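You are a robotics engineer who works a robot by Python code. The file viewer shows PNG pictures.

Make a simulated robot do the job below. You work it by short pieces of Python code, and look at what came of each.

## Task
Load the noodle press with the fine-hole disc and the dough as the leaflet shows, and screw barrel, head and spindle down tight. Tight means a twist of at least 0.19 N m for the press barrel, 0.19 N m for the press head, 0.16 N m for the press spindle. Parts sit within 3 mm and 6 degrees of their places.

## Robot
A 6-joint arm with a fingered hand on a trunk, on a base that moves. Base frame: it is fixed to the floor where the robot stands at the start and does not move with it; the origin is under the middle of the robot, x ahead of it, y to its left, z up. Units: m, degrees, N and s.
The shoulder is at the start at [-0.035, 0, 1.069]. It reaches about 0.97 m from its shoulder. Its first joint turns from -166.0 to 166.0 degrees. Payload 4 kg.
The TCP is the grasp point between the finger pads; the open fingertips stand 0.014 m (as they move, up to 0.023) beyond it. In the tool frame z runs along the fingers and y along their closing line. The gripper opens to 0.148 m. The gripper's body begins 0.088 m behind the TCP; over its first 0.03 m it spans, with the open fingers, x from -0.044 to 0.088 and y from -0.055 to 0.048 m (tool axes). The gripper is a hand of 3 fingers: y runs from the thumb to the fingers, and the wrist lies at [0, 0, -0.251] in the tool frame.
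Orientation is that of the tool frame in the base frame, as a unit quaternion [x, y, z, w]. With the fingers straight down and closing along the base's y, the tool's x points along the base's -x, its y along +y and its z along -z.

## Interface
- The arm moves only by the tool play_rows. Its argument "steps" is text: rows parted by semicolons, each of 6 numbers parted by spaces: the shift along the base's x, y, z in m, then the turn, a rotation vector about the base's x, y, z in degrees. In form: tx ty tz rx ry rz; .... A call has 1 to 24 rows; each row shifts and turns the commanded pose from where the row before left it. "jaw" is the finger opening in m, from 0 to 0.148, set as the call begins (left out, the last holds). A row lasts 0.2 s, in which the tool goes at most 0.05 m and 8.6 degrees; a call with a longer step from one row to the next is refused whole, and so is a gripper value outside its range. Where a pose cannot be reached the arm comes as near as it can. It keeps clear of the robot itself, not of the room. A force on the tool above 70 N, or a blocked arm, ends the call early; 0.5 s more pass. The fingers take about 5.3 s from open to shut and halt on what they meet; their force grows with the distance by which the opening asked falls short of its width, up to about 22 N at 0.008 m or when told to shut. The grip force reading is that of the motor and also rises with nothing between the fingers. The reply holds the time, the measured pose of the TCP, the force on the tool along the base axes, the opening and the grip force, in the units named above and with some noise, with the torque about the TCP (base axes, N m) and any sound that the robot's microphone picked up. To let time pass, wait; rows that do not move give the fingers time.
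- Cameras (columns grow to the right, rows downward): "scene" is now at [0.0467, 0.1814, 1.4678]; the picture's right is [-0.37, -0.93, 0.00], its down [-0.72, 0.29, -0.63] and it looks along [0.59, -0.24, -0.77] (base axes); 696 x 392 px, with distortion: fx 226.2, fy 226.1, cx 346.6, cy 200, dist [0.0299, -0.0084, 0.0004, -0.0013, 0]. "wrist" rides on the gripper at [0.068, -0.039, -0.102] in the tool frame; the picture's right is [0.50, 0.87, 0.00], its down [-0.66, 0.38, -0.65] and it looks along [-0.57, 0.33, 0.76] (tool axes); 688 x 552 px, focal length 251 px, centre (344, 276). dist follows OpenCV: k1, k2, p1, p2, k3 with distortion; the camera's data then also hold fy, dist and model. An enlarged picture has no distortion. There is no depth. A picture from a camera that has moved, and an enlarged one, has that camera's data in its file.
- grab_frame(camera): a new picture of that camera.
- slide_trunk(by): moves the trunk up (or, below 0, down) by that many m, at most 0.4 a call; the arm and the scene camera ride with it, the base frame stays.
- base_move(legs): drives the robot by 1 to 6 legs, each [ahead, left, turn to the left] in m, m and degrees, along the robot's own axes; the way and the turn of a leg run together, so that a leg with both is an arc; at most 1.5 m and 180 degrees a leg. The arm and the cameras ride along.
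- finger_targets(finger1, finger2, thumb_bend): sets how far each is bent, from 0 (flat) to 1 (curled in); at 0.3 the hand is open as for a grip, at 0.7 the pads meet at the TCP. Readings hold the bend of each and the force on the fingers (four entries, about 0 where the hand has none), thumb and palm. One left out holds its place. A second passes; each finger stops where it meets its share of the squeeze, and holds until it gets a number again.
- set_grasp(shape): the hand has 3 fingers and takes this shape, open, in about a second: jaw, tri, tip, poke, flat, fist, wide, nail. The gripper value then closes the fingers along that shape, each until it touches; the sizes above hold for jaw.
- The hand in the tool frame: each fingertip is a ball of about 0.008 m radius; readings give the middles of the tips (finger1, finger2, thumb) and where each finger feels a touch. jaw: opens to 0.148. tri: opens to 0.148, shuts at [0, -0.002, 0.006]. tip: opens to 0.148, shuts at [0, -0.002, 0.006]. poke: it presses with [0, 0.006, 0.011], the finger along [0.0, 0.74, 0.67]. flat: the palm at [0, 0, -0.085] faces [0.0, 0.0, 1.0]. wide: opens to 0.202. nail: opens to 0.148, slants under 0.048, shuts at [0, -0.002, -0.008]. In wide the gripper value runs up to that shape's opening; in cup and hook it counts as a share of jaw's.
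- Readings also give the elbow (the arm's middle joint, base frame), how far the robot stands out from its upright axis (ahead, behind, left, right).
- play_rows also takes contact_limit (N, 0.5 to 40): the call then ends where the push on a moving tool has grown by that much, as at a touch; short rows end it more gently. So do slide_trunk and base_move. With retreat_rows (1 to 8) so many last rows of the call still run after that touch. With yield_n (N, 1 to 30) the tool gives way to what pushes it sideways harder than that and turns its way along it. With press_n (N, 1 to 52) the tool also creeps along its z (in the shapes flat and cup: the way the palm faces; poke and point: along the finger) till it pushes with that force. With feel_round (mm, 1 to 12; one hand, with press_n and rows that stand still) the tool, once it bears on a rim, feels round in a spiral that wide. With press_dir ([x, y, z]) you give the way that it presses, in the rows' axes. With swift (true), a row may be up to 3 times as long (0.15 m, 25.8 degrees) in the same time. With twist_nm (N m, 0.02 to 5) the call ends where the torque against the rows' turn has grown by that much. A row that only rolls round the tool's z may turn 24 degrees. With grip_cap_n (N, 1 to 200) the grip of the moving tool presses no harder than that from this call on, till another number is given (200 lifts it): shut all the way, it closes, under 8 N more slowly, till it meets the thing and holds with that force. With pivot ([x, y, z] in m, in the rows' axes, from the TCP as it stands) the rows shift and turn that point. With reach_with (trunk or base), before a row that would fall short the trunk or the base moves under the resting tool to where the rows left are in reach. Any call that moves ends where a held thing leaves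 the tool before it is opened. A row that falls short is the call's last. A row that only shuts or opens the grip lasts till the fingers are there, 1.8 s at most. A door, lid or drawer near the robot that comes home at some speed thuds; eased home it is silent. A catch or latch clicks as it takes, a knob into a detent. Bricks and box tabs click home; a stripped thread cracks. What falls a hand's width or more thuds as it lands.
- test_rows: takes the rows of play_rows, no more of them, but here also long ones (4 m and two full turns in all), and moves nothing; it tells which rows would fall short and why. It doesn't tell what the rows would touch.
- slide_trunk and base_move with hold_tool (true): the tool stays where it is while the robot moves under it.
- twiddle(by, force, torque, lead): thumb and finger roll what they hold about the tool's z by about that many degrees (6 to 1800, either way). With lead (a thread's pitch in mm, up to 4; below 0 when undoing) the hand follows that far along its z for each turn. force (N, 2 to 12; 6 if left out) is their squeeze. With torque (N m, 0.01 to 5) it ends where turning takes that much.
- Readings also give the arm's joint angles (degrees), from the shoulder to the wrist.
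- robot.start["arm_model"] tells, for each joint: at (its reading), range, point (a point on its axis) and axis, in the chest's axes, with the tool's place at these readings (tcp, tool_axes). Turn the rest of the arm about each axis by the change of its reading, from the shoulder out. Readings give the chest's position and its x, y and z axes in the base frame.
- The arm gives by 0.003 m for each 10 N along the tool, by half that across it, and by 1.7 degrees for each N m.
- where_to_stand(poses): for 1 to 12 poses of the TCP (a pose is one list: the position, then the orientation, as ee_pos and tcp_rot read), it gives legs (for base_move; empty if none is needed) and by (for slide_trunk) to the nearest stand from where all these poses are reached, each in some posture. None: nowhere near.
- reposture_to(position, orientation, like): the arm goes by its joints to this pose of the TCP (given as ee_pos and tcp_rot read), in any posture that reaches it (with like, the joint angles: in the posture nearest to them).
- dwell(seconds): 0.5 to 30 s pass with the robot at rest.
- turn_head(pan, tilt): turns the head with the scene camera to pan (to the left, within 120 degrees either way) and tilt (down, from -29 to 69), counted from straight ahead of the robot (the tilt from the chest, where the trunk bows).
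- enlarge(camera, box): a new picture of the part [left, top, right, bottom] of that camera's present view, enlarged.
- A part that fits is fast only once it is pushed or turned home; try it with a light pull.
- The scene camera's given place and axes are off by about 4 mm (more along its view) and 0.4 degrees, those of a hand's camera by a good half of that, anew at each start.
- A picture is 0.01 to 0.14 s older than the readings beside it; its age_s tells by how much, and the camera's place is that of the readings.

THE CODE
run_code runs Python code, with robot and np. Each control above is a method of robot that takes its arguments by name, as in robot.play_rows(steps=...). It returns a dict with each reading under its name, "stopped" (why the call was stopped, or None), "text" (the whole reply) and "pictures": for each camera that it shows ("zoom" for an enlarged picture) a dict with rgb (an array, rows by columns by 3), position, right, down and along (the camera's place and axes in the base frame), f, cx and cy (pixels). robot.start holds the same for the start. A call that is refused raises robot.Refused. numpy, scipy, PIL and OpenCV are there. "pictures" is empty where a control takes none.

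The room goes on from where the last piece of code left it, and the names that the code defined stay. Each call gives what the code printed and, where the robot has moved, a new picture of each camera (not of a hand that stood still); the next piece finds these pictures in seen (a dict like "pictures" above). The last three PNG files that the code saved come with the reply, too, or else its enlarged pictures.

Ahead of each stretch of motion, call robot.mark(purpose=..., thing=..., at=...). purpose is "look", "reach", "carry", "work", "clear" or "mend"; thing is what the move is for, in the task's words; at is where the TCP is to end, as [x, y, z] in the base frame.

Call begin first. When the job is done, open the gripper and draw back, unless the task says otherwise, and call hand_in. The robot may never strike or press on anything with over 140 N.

Request:
begin()

```text
The code runs in /workdir/runs/start0.
time: 0.0
ee_pos: [0.2392, -0.2494, 1.1295]
tcp_rot: [0.0, 1.0, -0.001, 0.0]
ft_force: [-0.1, 0.0, -0.4]
wrist_torque: [0.0, -0.01, 0.03]
width: 0.1477
finger_force: 0.0
shape: jaw
bend: [0.3, 0.3, 0.3]
finger forces: [0.0, 0.1, 0.0, 0.0, 0.1, 0.0]
fingertips: [[0.0701, 0.0406, 0.0067], [-0.0706, 0.0403, 0.0048], [0.0008, -0.0819, 0.0059]]
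joint angles: [48.8, -8.3, 0.0, 108.2, 7.7, 73.6, -140.5]
elbow: [0.0164, 0.012, 1.44]
trunk travel left (down, up): [-0.221, 0.096]
robot x, y, heading: [0.0006, 0.0026, 0.2]
stands out: [0.323, 0.303, 0.355, 0.34]
chest position: [-0.0649, -0.0002, 1.074]
chest axes: [[0.9854, 0.0, -0.1703], [0.0, 1.0, 0.0], [0.1703, 0.0, 0.9854]]
head pan, tilt: [-21.8, 50.6]
at 0 s; pictures: scene, wrist
```

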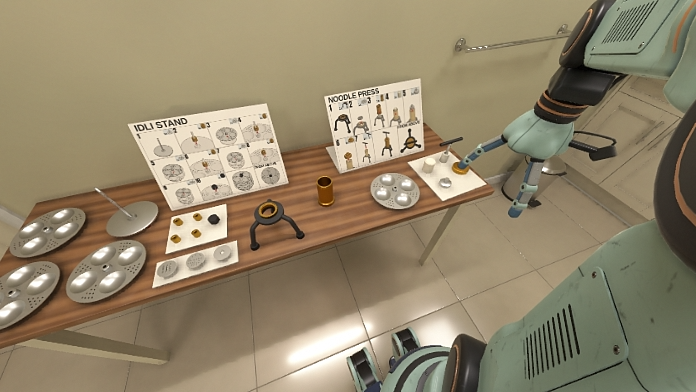

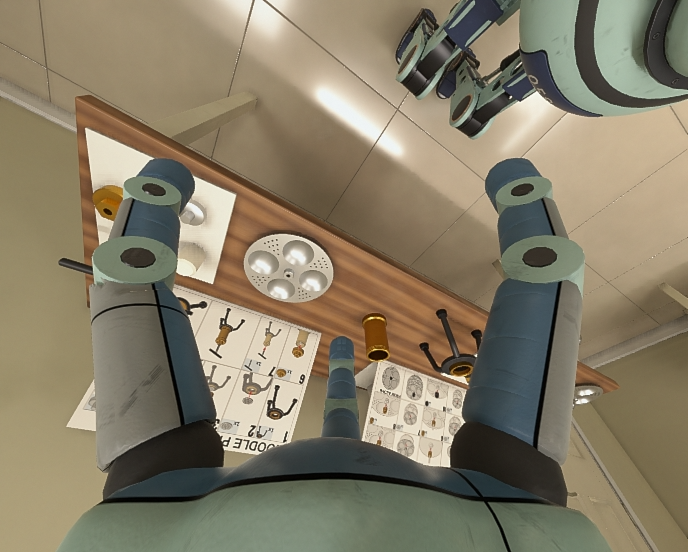

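```python
from PIL import Image
print(robot.start.keys())
print(robot.start['arm_model'])
def zoom(cam, box, name):
    r = robot.enlarge(camera=cam, box=box)
    p = r['pictures']['zoom']
    Image.fromarray(p['rgb']).save(name)
    print(name, p['rgb'].shape, {k:(np.round(v,4).tolist() if k!='model' else v) for k,v in p.items() if k!='rgb'})
    return p
z1 = zoom('scene',[320,75,435,175],'a.png')
z2 = zoom('scene',[400,125,500,205],'b.png')
z3 = zoom('scene',[145,185,345,295],'c.png')
```

```text
dict_keys(['stopped', 'text', 'time', 'ee_pos', 'tcp_rot', 'ft_force', 'wrist_torque', 'width', 'finger_force', 'shape', 'bend', 'finger forces', 'fingertips', 'joint angles', 'elbow', 'trunk travel left (down, up)', 'robot x, y, heading', 'stands out', 'chest position', 'chest axes', 'head pan, tilt', 'pictures', 'arm_model'])
{'at': [48.78, -8.25, 0.0, 108.23, 7.68, 73.64, -140.54], 'range': [[-164.0, 164.0], [-84.0, 118.0], [0.0, 0.0], [2.0, 147.0], [-164.0, 164.0], [-115.0, 115.0], [-172.0, 172.0]], 'point': [[0.03, 0.0, -0.1675], [0.03, 0.0, 0.0], [0.0194, 0.0121, 0.1112], [0.0194, 0.0121, 0.376], [0.0955, -0.0748, 0.3943], [0.248, -0.2489, 0.3535], [0.26, -0.2489, 0.2845]], 'axis': [[0.0, 0.0, -1.0], [0.7522, 0.6589, 0.0], [0.0, 0.0, 0.0], [0.7522, 0.6589, 0.0], [0.649, -0.7408, -0.1734], [0.7607, 0.6356, 0.1317], [0.1707, -0.0001, -0.9853]], 'slides': [False, False, False, False, False, False, False], 'tcp': [0.2908, -0.2489, 0.1065], 'tool_axes': [[-0.9853, -0.0001, -0.1707], [-0.0001, 1.0, -0.0002], [0.1707, -0.0001, -0.9853]]}
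a.png (390, 696, 3) {'position': [0.0467, 0.1814, 1.4678], 'right': [-0.3712, -0.9286, 0.0], 'down': [-0.7179, 0.287, -0.6342], 'along': [0.5889, -0.2354, -0.7732], 'f': 888.7, 'cx': 227.1, 'cy': 487.4, 'age_s': 0.037}
b.png (390, 696, 3) {'position': [0.0467, 0.1814, 1.4678], 'right': [-0.3712, -0.9286, 0.0], 'down': [-0.7179, 0.287, -0.6342], 'along': [0.5889, -0.2354, -0.7732], 'f': 1104.3, 'cx': -153.2, 'cy': 364.9, 'age_s': 0.037}
c.png (390, 696, 3) {'position': [0.0467, 0.1814, 1.4678], 'right': [-0.3712, -0.9286, 0.0], 'down': [-0.7179, 0.287, -0.6342], 'along': [0.5889, -0.2354, -0.7732], 'f': 804.1, 'cx': 701.5, 'cy': 53.3, 'age_s': 0.037}
at 0 s; pictures: a.png, b.png, c.png
```

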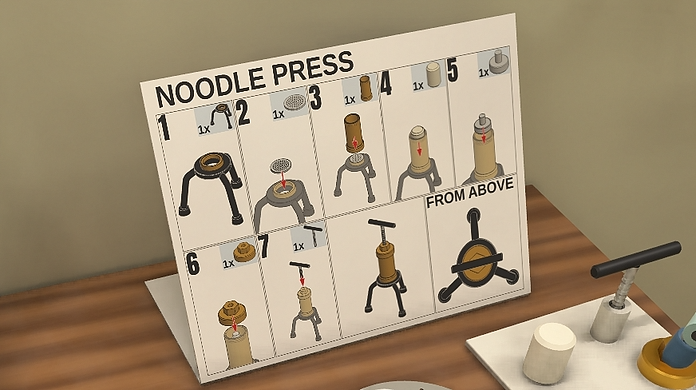

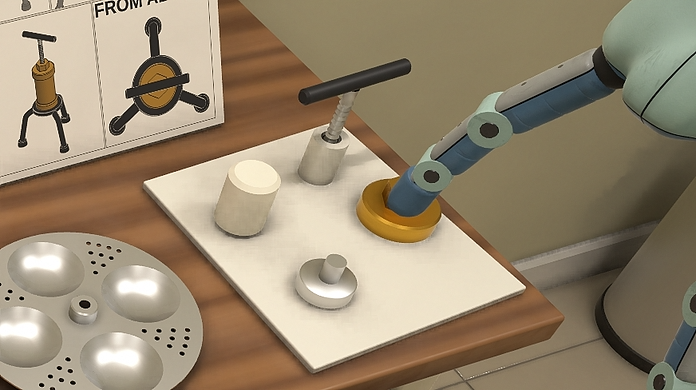

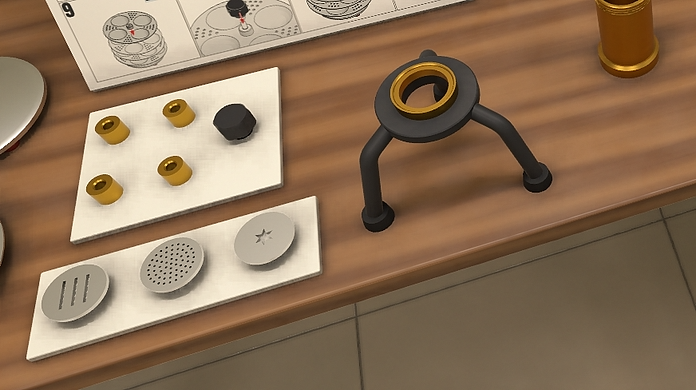

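```python
def zoom(cam, box, name, s=2):
    r = robot.enlarge(camera=cam, box=box)
    p = r['pictures']['zoom']
    im=Image.fromarray(p['rgb'])
    if s!=1: im=im.resize((im.width*s,im.height*s),Image.LANCZOS)
    im.save(name)
    print(name, p['rgb'].shape, {k:(np.round(v,4).tolist() if k!='model' else v) for k,v in p.items() if k in('f','cx','cy')})
    return p
z1 = zoom('scene',[325,92,385,138],'a.png')
z2 = zoom('scene',[370,82,430,130],'b.png')
z3 = zoom('scene',[330,130,400,174],'c.png')
```

```text
a.png (390, 696, 3) {'f': 1931.4, 'cx': 275.8, 'cy': 917.4}
b.png (390, 696, 3) {'f': 1851.3, 'cx': -87.1, 'cy': 959.5}
c.png (390, 696, 3) {'f': 2011.3, 'cx': 184.3, 'cy': 620.8}
at 0 s; pictures: a.png, b.png, c.png
```

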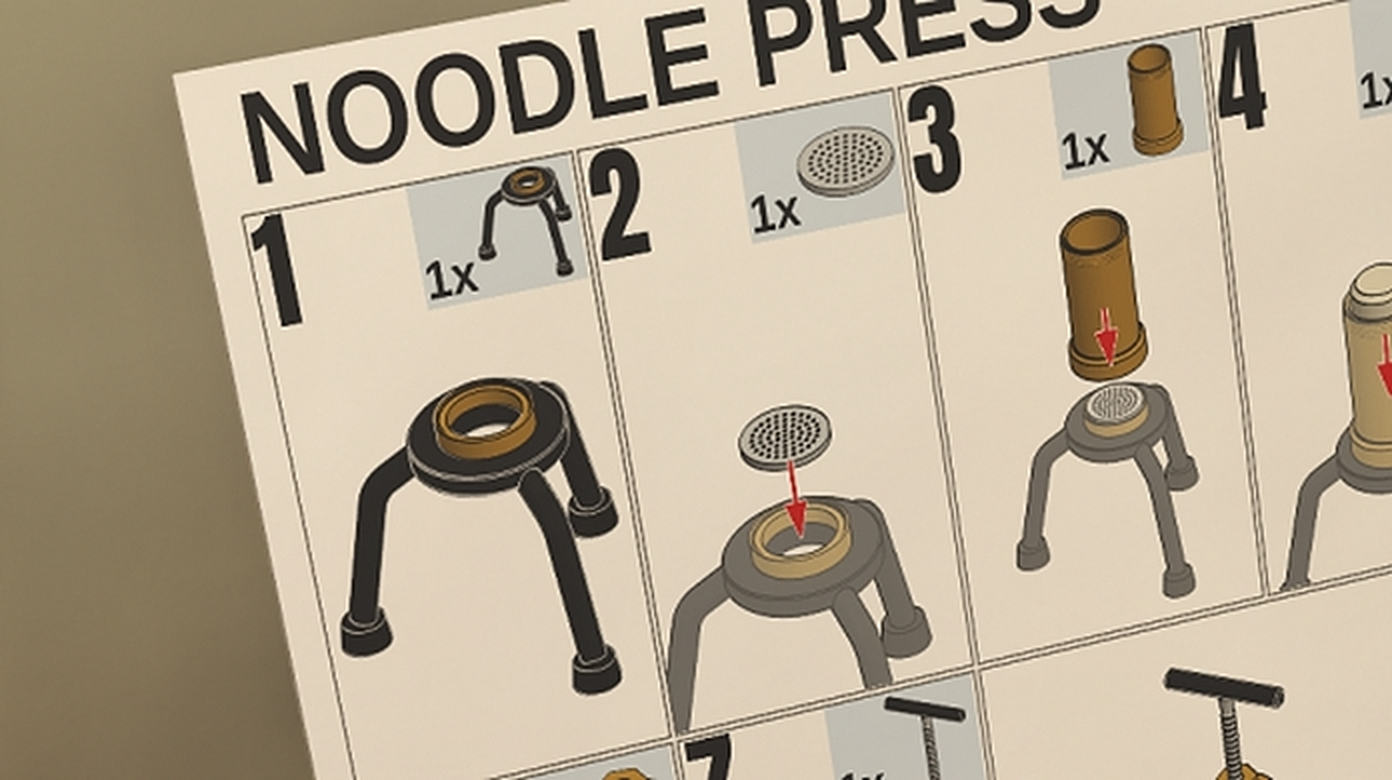

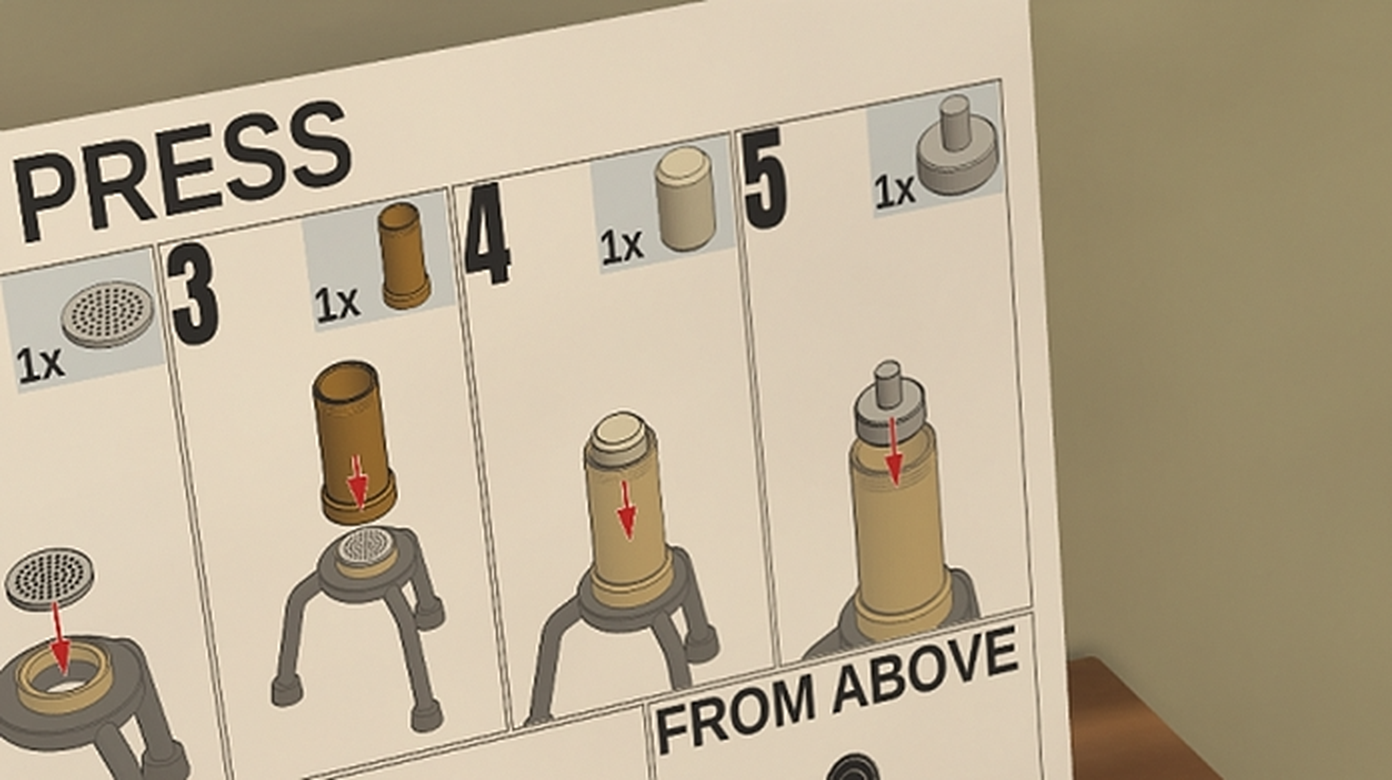

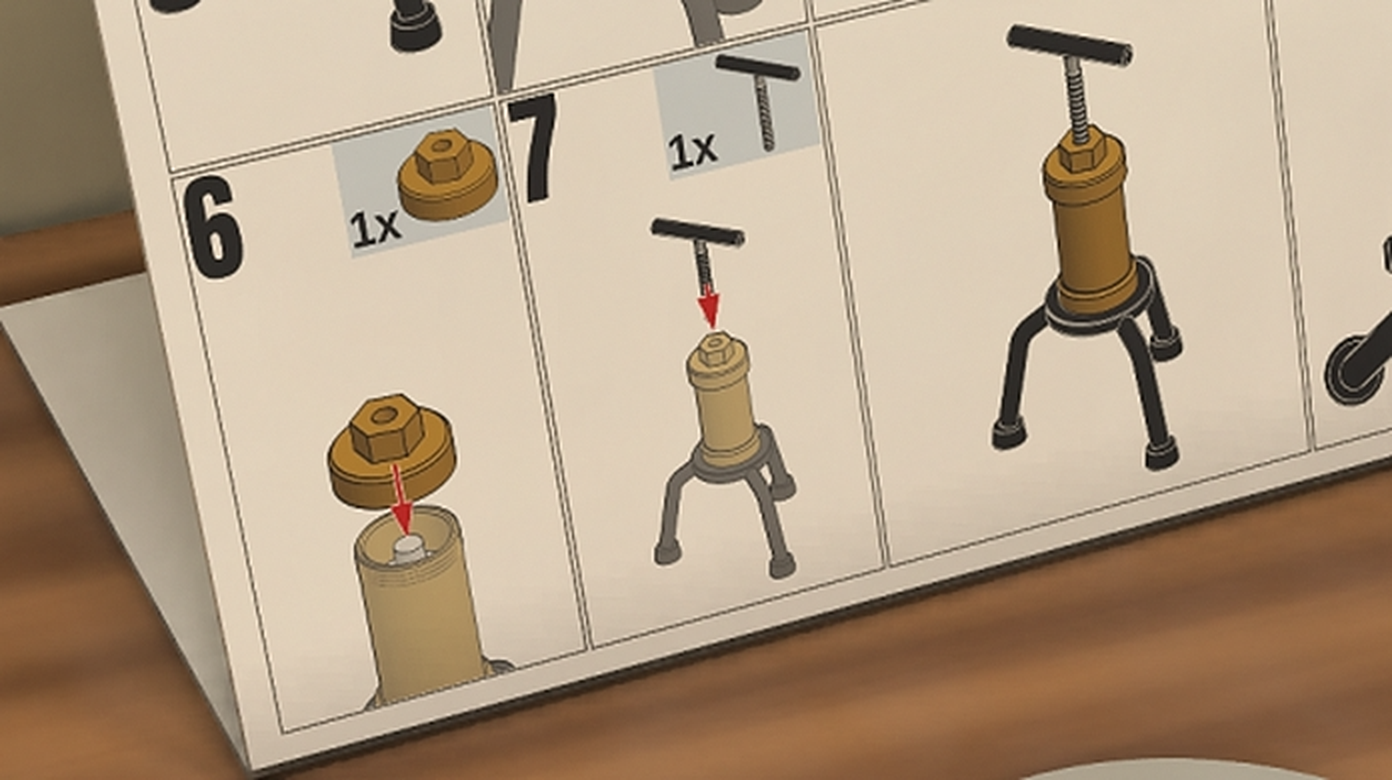

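```python
S1 = zoom('scene',[240,190,320,255],'a.png')
S2 = zoom('scene',[150,240,240,290],'b.png')
S3 = zoom('scene',[300,170,350,212],'c.png')
```

```text
a.png (390, 696, 3) {'f': 1359.6, 'cx': 745.3, 'cy': 59.8}
b.png (390, 696, 3) {'f': 1768.7, 'cx': 1512.3, 'cy': -306.5}
c.png (390, 696, 3) {'f': 2098.1, 'cx': 548.0, 'cy': 277.9}
at 0 s; pictures: a.png, b.png, c.png
```

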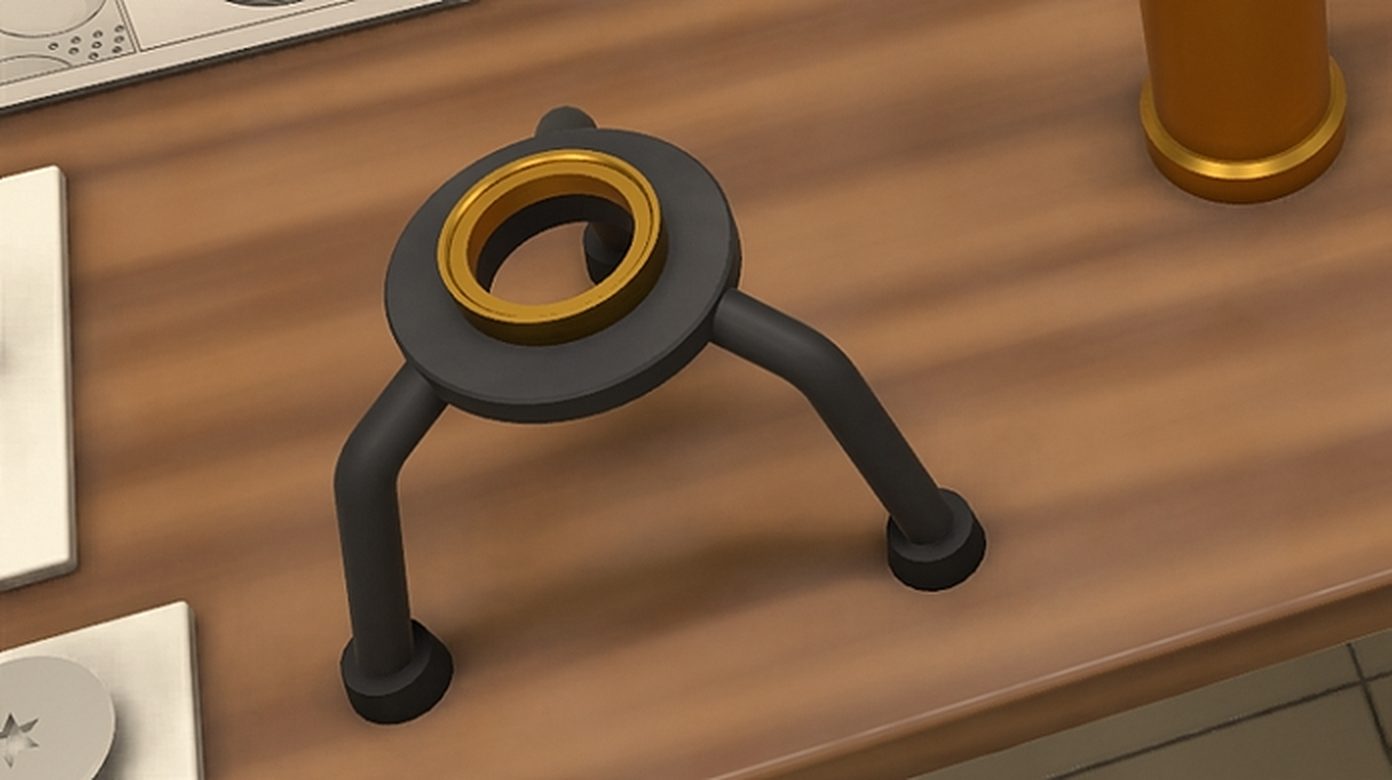

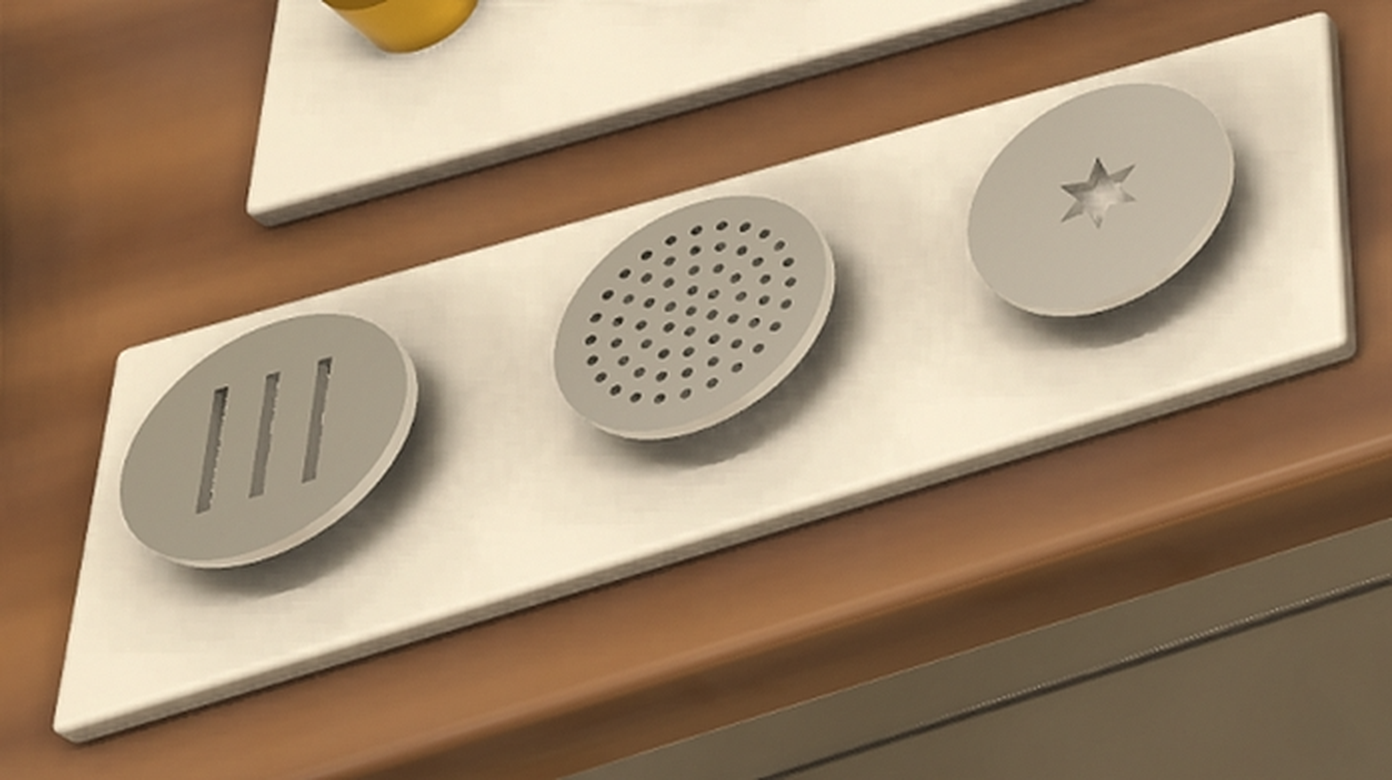

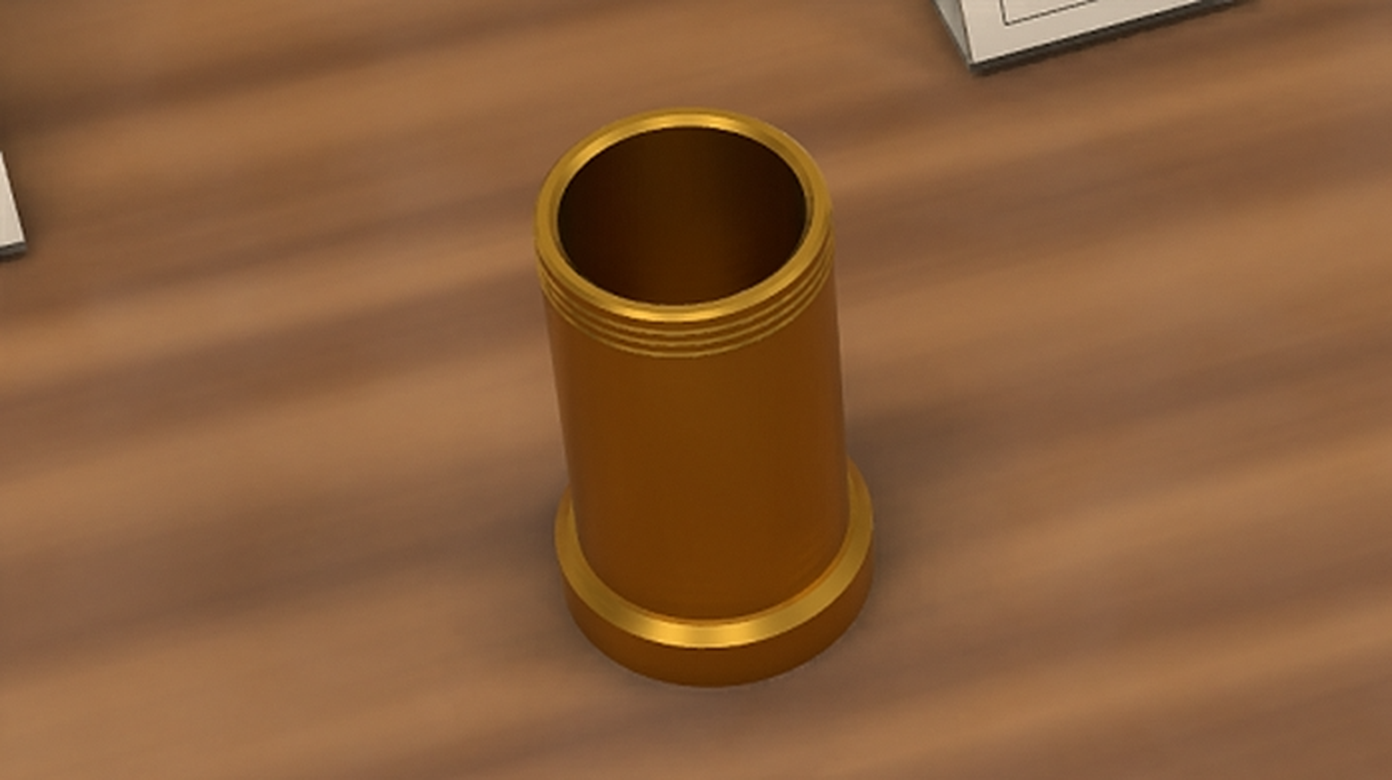

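```python
W1 = zoom('wrist',[345,295,495,400],'a.png')
W2 = zoom('wrist',[50,110,250,300],'b.png')
S4 = zoom('scene',[405,130,490,205],'c.png')
print(W1['position'],W1['right'],W1['down'],W1['along'])
```

```text
a.png (552, 688, 3) {'f': 1152.1, 'cx': -4.6, 'cy': -51.9}
b.png (552, 688, 3) {'f': 729.8, 'cx': 907.6, 'cy': 482.3}
c.png (390, 696, 3) {'f': 1177.1, 'cx': -173.6, 'cy': 363.3}
[ 0.173  -0.2885  1.2322] [-0.5001  0.866  -0.0018] [0.6545 0.3794 0.654 ] [ 0.5671  0.3259 -0.7565]
at 0 s; pictures: a.png, b.png, c.png
```

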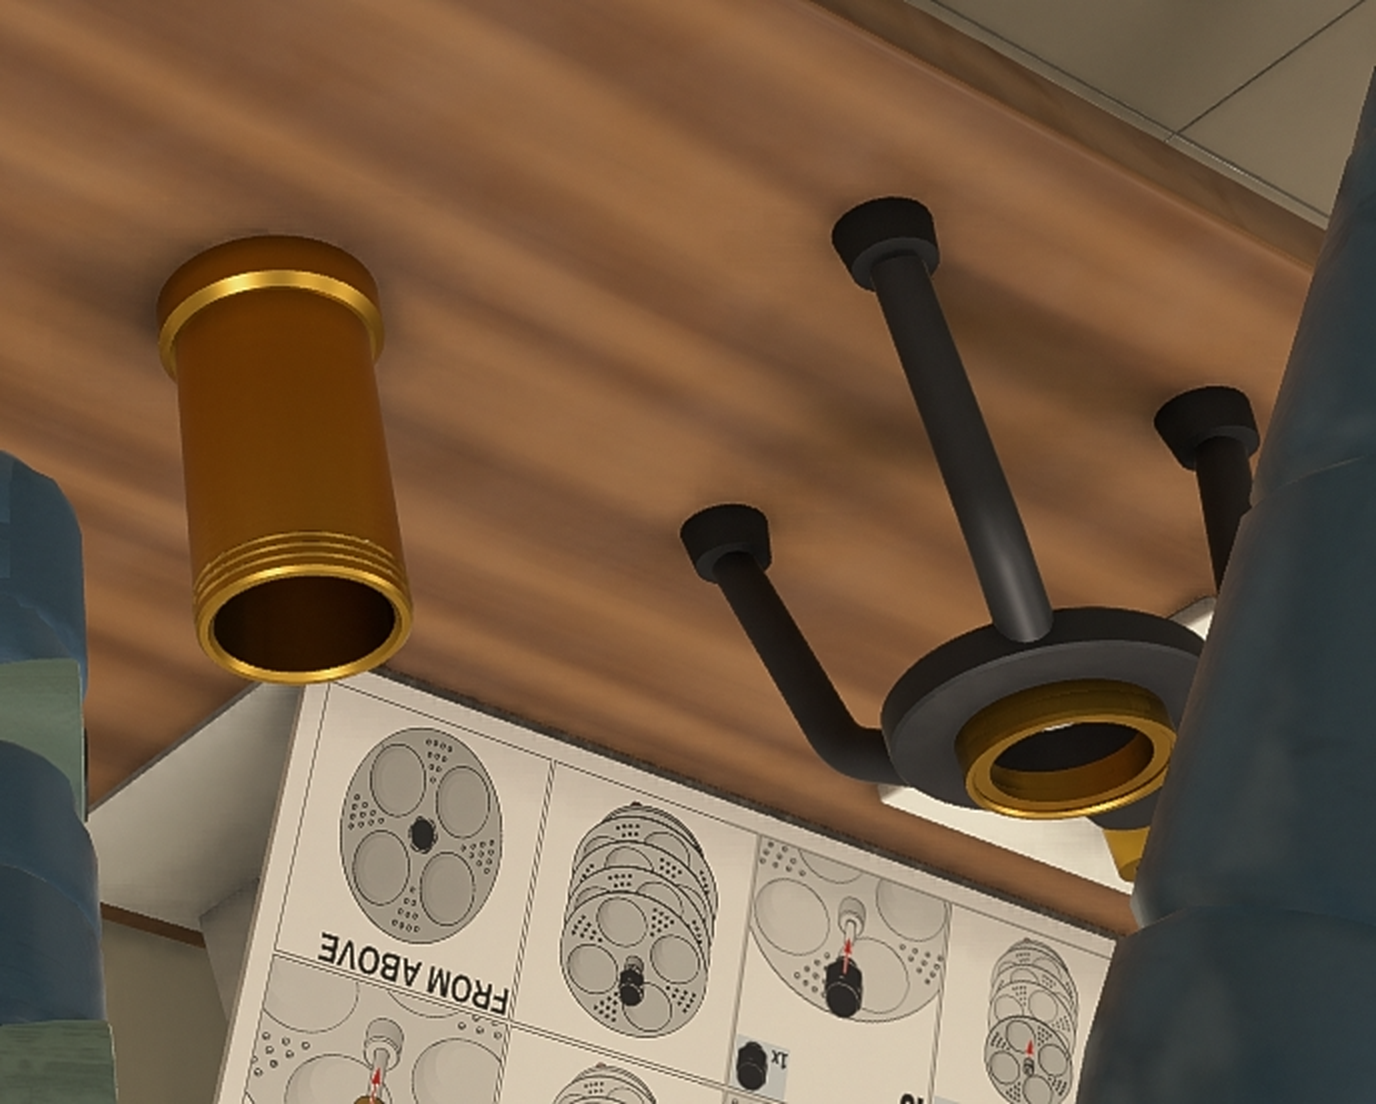

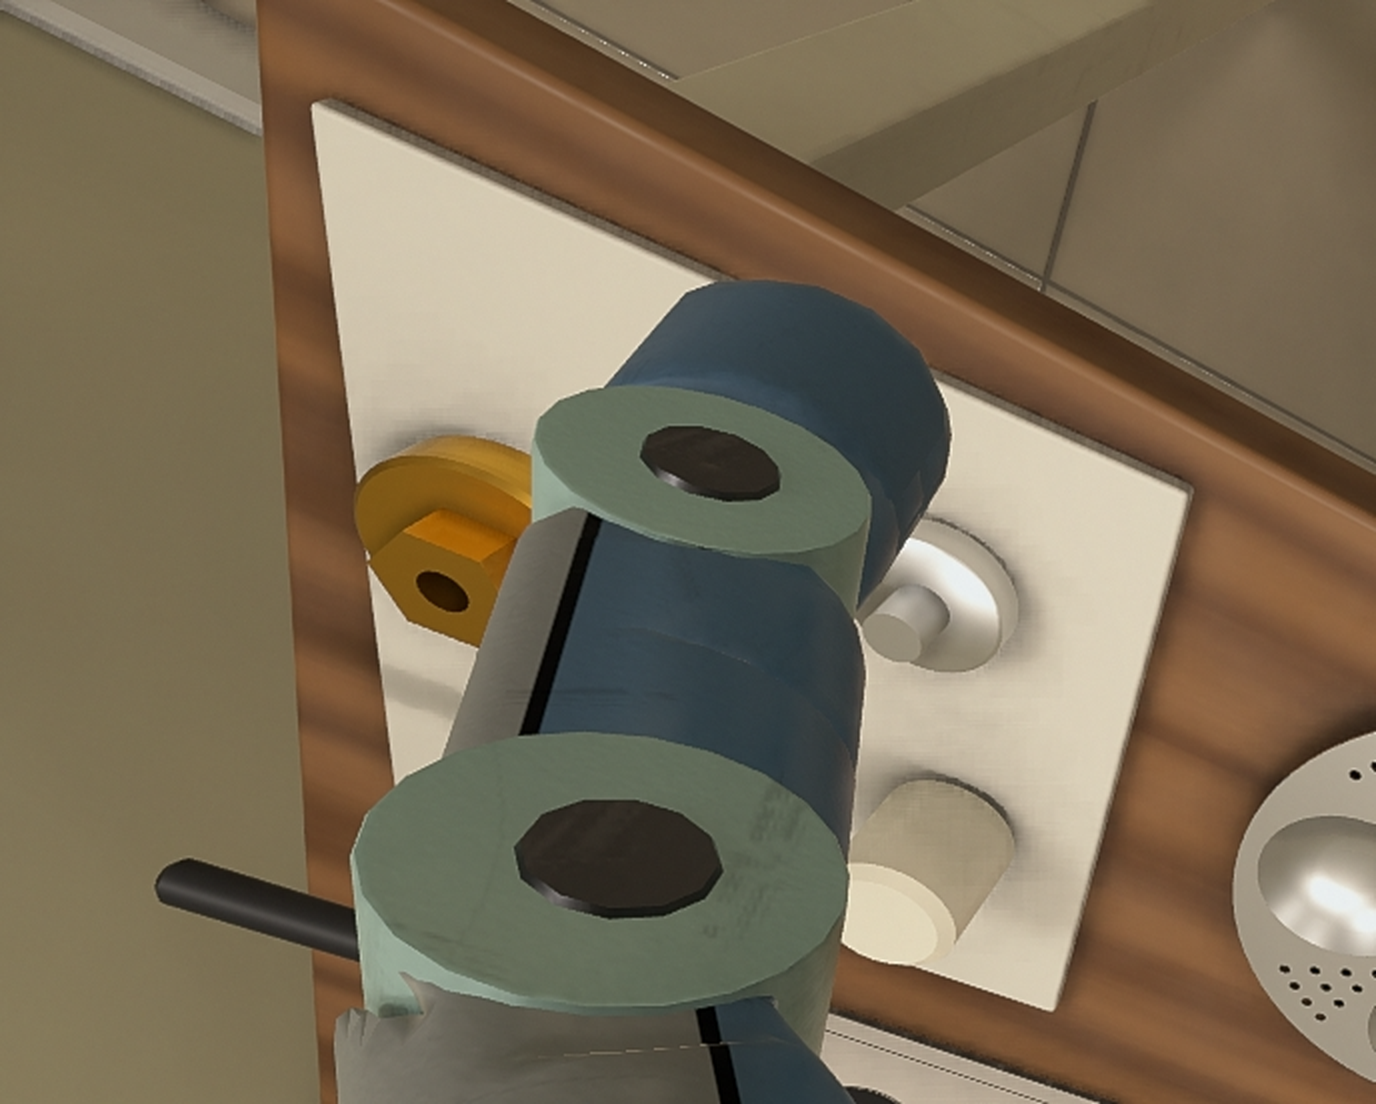

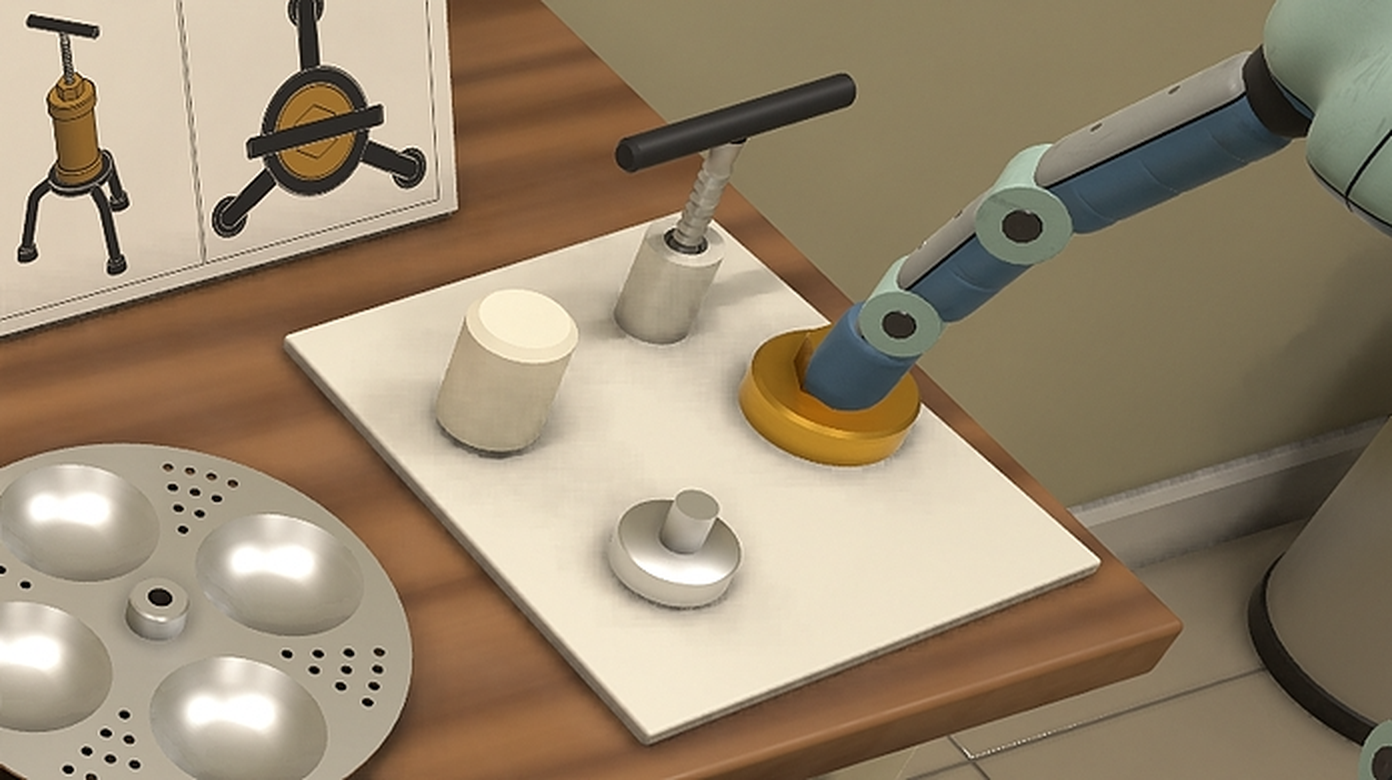

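```python
import cv2
from scipy.spatial.transform import Rotation as Rot
from scipy.optimize import least_squares
np.set_printoptions(precision=4,suppress=True,linewidth=160)
A=lambda x:np.array(x,float)
def ray(p,uv,s=2):
    u=(uv[0]+0.5)/s-0.5; v=(uv[1]+0.5)/s-0.5
    d=A(p['along'])+A(p['right'])*(u-p['cx'])/p['f']+A(p['down'])*(v-p['cy'])/p['f']
    return A(p['position']), d/np.linalg.norm(d)
def proj(p,X,s=2):
    d=A(X)-A(p['position'])
    z=d@A(p['along'])
    u=d@A(p['right'])/z*p['f']+p['cx']; v=d@A(p['down'])/z*p['f']+p['cy']
    return np.stack([(u+0.5)*s-0.5,(v+0.5)*s-0.5],-1)
def tri(*rs):
    M=np.zeros((3,3));b=np.zeros(3)
    for o,d in rs:
        P=np.eye(3)-np.outer(d,d);M+=P;b+=P@o
    X=np.linalg.solve(M,b)
    return X,[round(float(np.linalg.norm(np.cross(X-o,d))),4) for o,d in rs]
def onz(p,uv,z,s=2):
    o,d=ray(p,uv,s);return o+d*(z-o[2])/d[2]
print('barrel top',tri(ray(S3,(683,215)),ray(W1,(304,623))))
print('ring top',tri(ray(S1,(550,236)),ray(W1,(1072,763))))
print('piston stem',tri(ray(S4,(697,505)),ray(W2,(891,636))))
print('dough top',tri(ray(S4,(524,318)),ray(W2,(886,921))))
print('board c1',tri(ray(S4,(648,738)),ray(W2,(1190,490))))
print('board c2',tri(ray(S4,(286,338)),ray(W2,(1055,1008))))
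print('board c3',tri(ray(S4,(1099,564)),ray(W2,(313,104))))
print('foot',tri(ray(S1,(934,525)),ray(W1,(896,263))))
```

```text
barrel top (array([0.5907, 0.0483, 0.9004]), [0.0047, 0.0047])
ring top (array([0.5253, 0.2489, 0.9158]), [0.0038, 0.0038])
piston stem (array([ 0.4911, -0.4225,  0.8334]), [0.0057, 0.0057])
dough top (array([ 0.5818, -0.4001,  0.8596]), [0.0051, 0.0051])
board c1 (array([ 0.4241, -0.3641,  0.7947]), [0.0049, 0.0049])
board c2 (array([ 0.659 , -0.3532,  0.8024]), [0.0056, 0.0056])
board c3 (array([ 0.4371, -0.5934,  0.7873]), [0.0063, 0.0063])
foot (array([0.4751, 0.1793, 0.8094]), [0.0042, 0.0042])
at 0 s; pictures: none, as the robot has not moved
```

```python
print('disc',onz(S2,(691,311),0.812))
print('disc ends',onz(S2,(553,360),0.812),onz(S2,(828,262),0.812))
print('head hole',onz(W2,(441,591),0.835))
print('spindle sleeve', onz(S4,(652,318),0.80))
print('table edge',onz(S4,(1180,625),0.795),onz(S1,(1390,575),0.795),onz(S2,(300,775),0.795))
q=[0,1,0,0]
poses=[[0.47,0.47,0.815]+q,[0.525,0.249,0.92]+q,[0.525,0.249,1.19]+q,[0.58,-0.40,0.84]+q,[0.53,-0.55,0.82]+q,[0.61,-0.52,0.90]+q,[0.61,-0.52,1.0]+q]
print(robot.where_to_stand(poses=poses))
for i in range(4):
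    r=robot.grab_frame(camera='wrist');p=r['pictures']['wrist'];print(p['position'],p['along'],r.get('ee_pos'),r.keys() if i==0 else '')
print({k:v for k,v in robot.start['pictures']['scene'].items() if k!='rgb'})
W3=zoom('wrist',[380,0,688,200],'a.png',1)
S5=zoom('scene',[300,270,520,392],'b.png',1)
```

```text
disc [0.4983 0.4973 0.812 ]
disc ends [0.4972 0.5222 0.812 ] [0.4994 0.4721 0.812 ]
head hole [ 0.5478 -0.5413  0.835 ]
spindle sleeve [ 0.6069 -0.5027  0.8   ]
table edge [ 0.3889 -0.5855  0.795 ] [0.416  0.0644 0.795 ] [0.4373 0.5715 0.795 ]
{'stopped': None, 'text': 'legs: [[0.3, -0.075, 0.0]]\nby: 0.0', 'legs': [[0.3, -0.075, 0.0]], 'by': 0.0, 'pictures': {}}
[ 0.173  -0.2885  1.2322] [ 0.5671  0.3259 -0.7565] None dict_keys(['stopped', 'text', 'taken', 'pictures'])
[ 0.173  -0.2885  1.2322] [ 0.5671  0.3259 -0.7565] None 
[ 0.173  -0.2885  1.2322] [ 0.5671  0.3259 -0.7565] None 
[ 0.173  -0.2885  1.2322] [ 0.5671  0.3259 -0.7565] None 
{'position': array([0.0467, 0.1814, 1.4678]), 'right': array([-0.3712, -0.9286,  0.    ]), 'down': array([-0.7179,  0.287 , -0.6342]), 'along': array([ 0.5889, -0.2354, -0.7732]), 'f': 226.2, 'cx': 346.6, 'cy': 200.0, 'fy': 226.1, 'dist': array([ 0.0299, -0.0084,  0.0004, -0.0013,  0.    ]), 'model': 'radial', 'age_s': 0.037}
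a.png (552, 688, 3) {'f': 561.1, 'cx': -80.4, 'cy': 616.5}
b.png (390, 696, 3) {'f': 723.9, 'cx': 148.3, 'cy': -217.7}
at 0 s; pictures: scene, wrist, a.png, b.png
```

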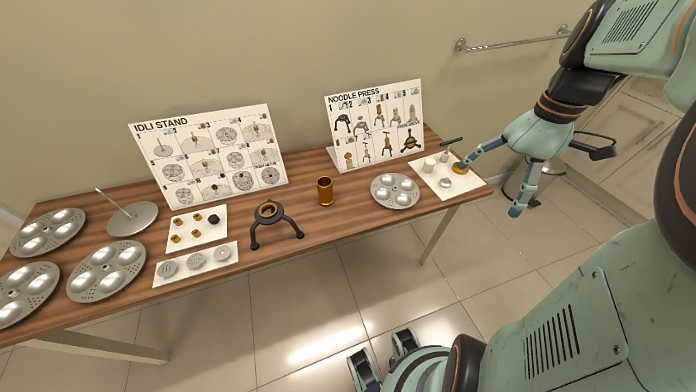

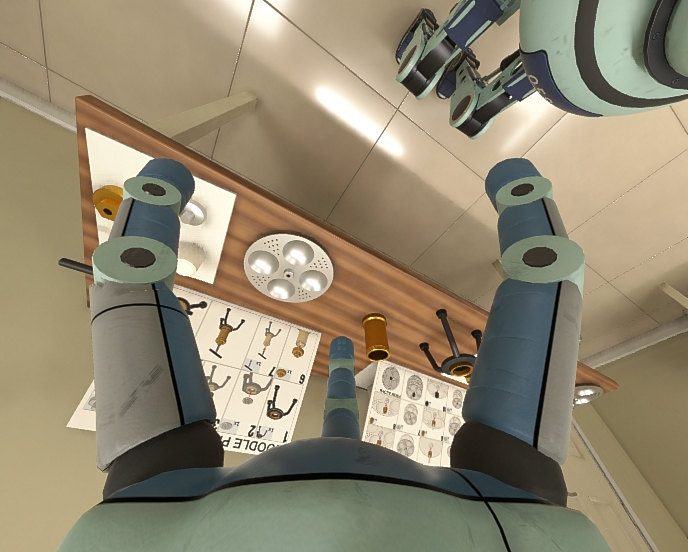

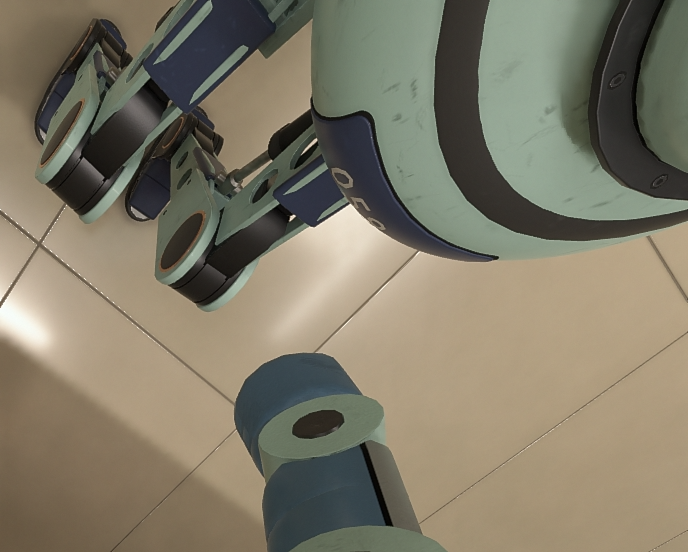

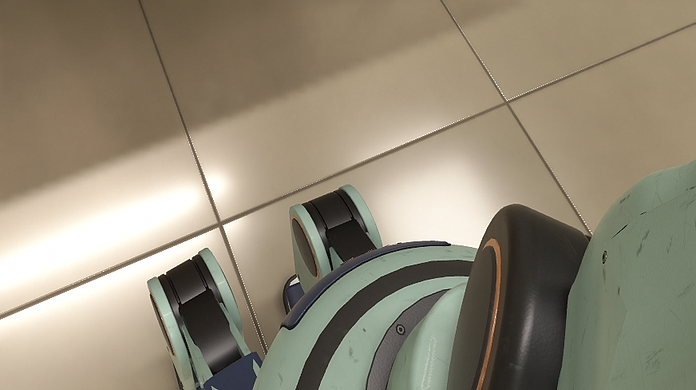

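```python
print('knee L',tri(ray(S5,(183,265),1),ray(W3,(212,300),1)))
print('knee R',tri(ray(S5,(325,198),1),ray(W3,(75,205),1)))
print('plate corner L',tri(ray(S5,(283,325),1),ray(W3,(495,259),1)))
print('plate corner R',tri(ray(S5,(446,242),1),ray(W3,(312,100),1)))
for z in (0.7,0.75,0.8,0.85): print(z,onz(S5,(350,258),z,1),onz(W3,(370,222),z,1))
am=robot.start['arm_model']
AT=A(am['at']);PT=A(am['point']);AX=A(am['axis']);RNG=A(am['range'])
def fk(q):
    R=np.eye(3);t=np.zeros(3);pts=[]
    for i in range(7):
        pts.append(R@PT[i]+t)
        if np.linalg.norm(AX[i])<.5: continue
        Ri=Rot.from_rotvec(AX[i]/np.linalg.norm(AX[i])*np.radians(q[i]-AT[i])).as_matrix()
        t=t+R@(PT[i]-Ri@PT[i]);R=R@Ri
    return R@A(am['tcp'])+t,R@A(am['tool_axes']).T,np.array(pts)
CP0=A(robot.start['chest position']);CR0=A(robot.start['chest axes']).T
R0=np.diag([-1.,1,-1])
def Ryaw(y): return Rot.from_euler('z',y,degrees=True).as_matrix()@R0
idx=[0,1,3,4,5,6]
def ik(p,R,q0,cp=CP0,cr=CR0,free7=False):
    def f(x):
        q=np.zeros(7);q[idx]=x
        pp,RR,_=fk(q)
        return np.r_[(cr@pp+cp-p)*1000,Rot.from_matrix(cr@RR@R.T).as_rotvec()*300]
    lo=RNG[idx,0].copy();hi=RNG[idx,1].copy()
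    if free7: lo[-1]=-900;hi[-1]=900
    s=least_squares(f,np.clip(A(q0)[idx],lo+.01,hi-.01),bounds=(lo,hi))
    q=np.zeros(7);q[idx]=s.x
    return q,np.linalg.norm(s.fun)
print(CR0@fk(AT)[0]+CP0)
T={'disc':[0.498,0.497,0.815],'ring':[0.525,0.249,0.92],'top':[0.525,0.249,1.05],'spin':[0.525,0.249,1.19],'barrel':[0.59,0.048,0.88],'dough':[0.58,-0.40,0.85],'pist':[0.49,-0.42,0.83],'head':[0.548,-0.541,0.82],'sp0':[0.607,-0.503,0.90],'sp1':[0.607,-0.503,0.97]}
for b in ([0.18,-0.07,0],[0.22,-0.07,0],[0.2,-0.04,0]):
    print(b)
    for k,p in T.items():
        q0=AT.copy();q0[0]=-np.degrees(np.arctan2(p[1]-b[1],p[0]-b[0]));q0[6]=-90
        q,e=ik(A(p),Ryaw(0),q0,CP0+A(b),free7=True);print('  ',k,q.round(0),round(e,1))
```

```text
knee L (array([0.1275, 0.1059, 0.4426]), [0.0016, 0.0016])
knee R (array([ 0.1329, -0.0964,  0.4001]), [0.0056, 0.0056])
plate corner L (array([0.0367, 0.0767, 0.7908]), [0.0, 0.0])
plate corner R (array([ 0.0358, -0.0831,  0.7518]), [0.0011, 0.0011])
0.7 [ 0.0555 -0.0157  0.7   ] [0.0443 0.0412 0.7   ]
0.75 [ 0.055  -0.0029  0.75  ] [0.0564 0.0102 0.75  ]
0.8 [0.0544 0.0099 0.8   ] [ 0.0685 -0.0208  0.8   ]
0.85 [0.0538 0.0228 0.85  ] [ 0.0806 -0.0518  0.85  ]
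[ 0.2398 -0.2491  1.1294]
[0.18, -0.07, 0]
   disc [-58.  58.   0.  57. -10.  60. -27.] 0.0
   ring [-42.  22.   0. 103.  -9.  48. -43.] 0.0
   top [-44.  13.   0.  94.  -7.  66. -44.] 0.0
   spin [-46.  10.   0.  74.  -7.  88. -45.] 0.0
   barrel [-15.  20.   0. 112.  -4.  39. -72.] 0.0
   dough [  38.   34.    0.   94.    9.   44. -134.] 0.0
   pist [  46.   31.    0.  107.   12.   36. -145.] 0.0
   head [  50.   48.    0.   74.   10.   52. -145.] 0.0
   sp0 [  44.   43.    0.   68.    8.   62. -138.] 0.0
   sp1 [  45.   39.    0.   64.    7.   70. -137.] 0.0
[0.22, -0.07, 0]
   disc [-61.  54.   0.  65. -10.  56. -23.] 0.0
   ring [-45.  19.   0. 110. -10.  45. -38.] 0.0
   top [-47.   9.   0. 100.  -8.  64. -40.] 0.0
   spin [-50.   6.   0.  81.  -7.  87. -40.] 0.0
   barrel [-17.  16.   0. 120.  -5.  35. -69.] 0.0
   dough [  41.   31.    0.  101.   10.   41. -138.] 0.0
   pist [  49.   29.    0.  112.   14.   33. -151.] 0.0
   head [  53.   45.    0.   82.   11.   48. -149.] 0.0
   sp0 [  47.   39.    0.   77.    8.   58. -141.] 0.0
   sp1 [  48.   34.    0.   73.    8.   66. -141.] 0.0
[0.2, -0.04, 0]
   disc [-59.  51.   0.  70. -10.  53. -26.] 0.0
   ring [-41.  18.   0. 111.  -9.  45. -43.] 0.0
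   top [-42.   8.   0. 101.  -7.  64. -45.] 0.0
   spin [-45.   5.   0.  82.  -7.  86. -45.] 0.0
   barrel [-12.  17.   0. 118.  -3.  36. -75.] 0.0
   dough [  42.   35.    0.   93.    9.   45. -138.] 0.0
   pist [  50.   33.    0.  105.   13.   37. -150.] 0.0
   head [  53.   50.    0.   71.   10.   54. -148.] 0.0
   sp0 [  48.   44.    0.   66.    8.   63. -141.] 0.0
   sp1 [  48.   41.    0.   61.    8.   72. -140.] 0.0
at 0 s; pictures: none, as the robot has not moved
```

```python
def Z(cam,box): return robot.enlarge(camera=cam,box=[int(round(b)) for b in box])['pictures']['zoom']
def tiles(cam,x0,y0,x1,y1,w,h):
    out=[]
    nx=int(np.ceil((x1-x0)/w));ny=int(np.ceil((y1-y0)/h))
    for x in np.linspace(x0,x1-w,nx):
        for y in np.linspace(y0,y1-h,ny):
            out.append(Z(cam,[x,y,x+w,y+h]))
    return out
VIEWS={}
VIEWS['s0']=('scene',tiles('scene',60,75,500,305,150,84))
VIEWS['w0']=('wrist',tiles('wrist',170,225,490,480,170,136))
def show(r,keys=('stopped','time','ee_pos','tcp_rot','ft_force','wrist_torque','width','finger_force','bend','finger forces','fingertips','joint angles')):
    global last
    last=r
    for k in keys: print(k,':',r.get(k))
robot.mark(purpose='reach',thing='fine-hole disc',at=[0.439,-0.299,1.13])
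r=robot.base_move(legs=[[0.2,-0.05,0]])
last=r
print(r['text'])
```

```text
time: 2.0
ee_pos: [0.4394, -0.2988, 1.1289]
tcp_rot: [0.0, 1.0, -0.001, 0.0]
ft_force: [0.6, -0.8, -0.3]
wrist_torque: [0.0, 0.01, -0.01]
width: 0.1477
finger_force: 0.0
shape: jaw
bend: [0.3, 0.3, 0.3]
finger forces: [0.1, 0.0, 0.0, 0.0, 0.0, 0.0]
fingertips: [[0.0701, 0.0406, 0.0067], [-0.0706, 0.0403, 0.0048], [0.0008, -0.0819, 0.0059]]
joint angles: [48.8, -8.3, 0.0, 108.2, 7.7, 73.6, -140.5]
elbow: [0.2194, -0.0389, 1.4395]
trunk travel left (down, up): [-0.221, 0.096]
robot x, y, heading: [0.1988, -0.0519, -0.0]
stands out: [0.323, 0.303, 0.355, 0.34]
chest position: [0.134, -0.05, 1.0736]
chest axes: [[0.9853, 0.0, -0.1707], [0.0, 1.0, 0.0], [0.1707, 0.0, 0.9853]]
head pan, tilt: [-21.8, 50.6]
at 2 s; pictures: scene, wrist, 032_zoom.png, 033_zoom.png, 034_zoom.png
```

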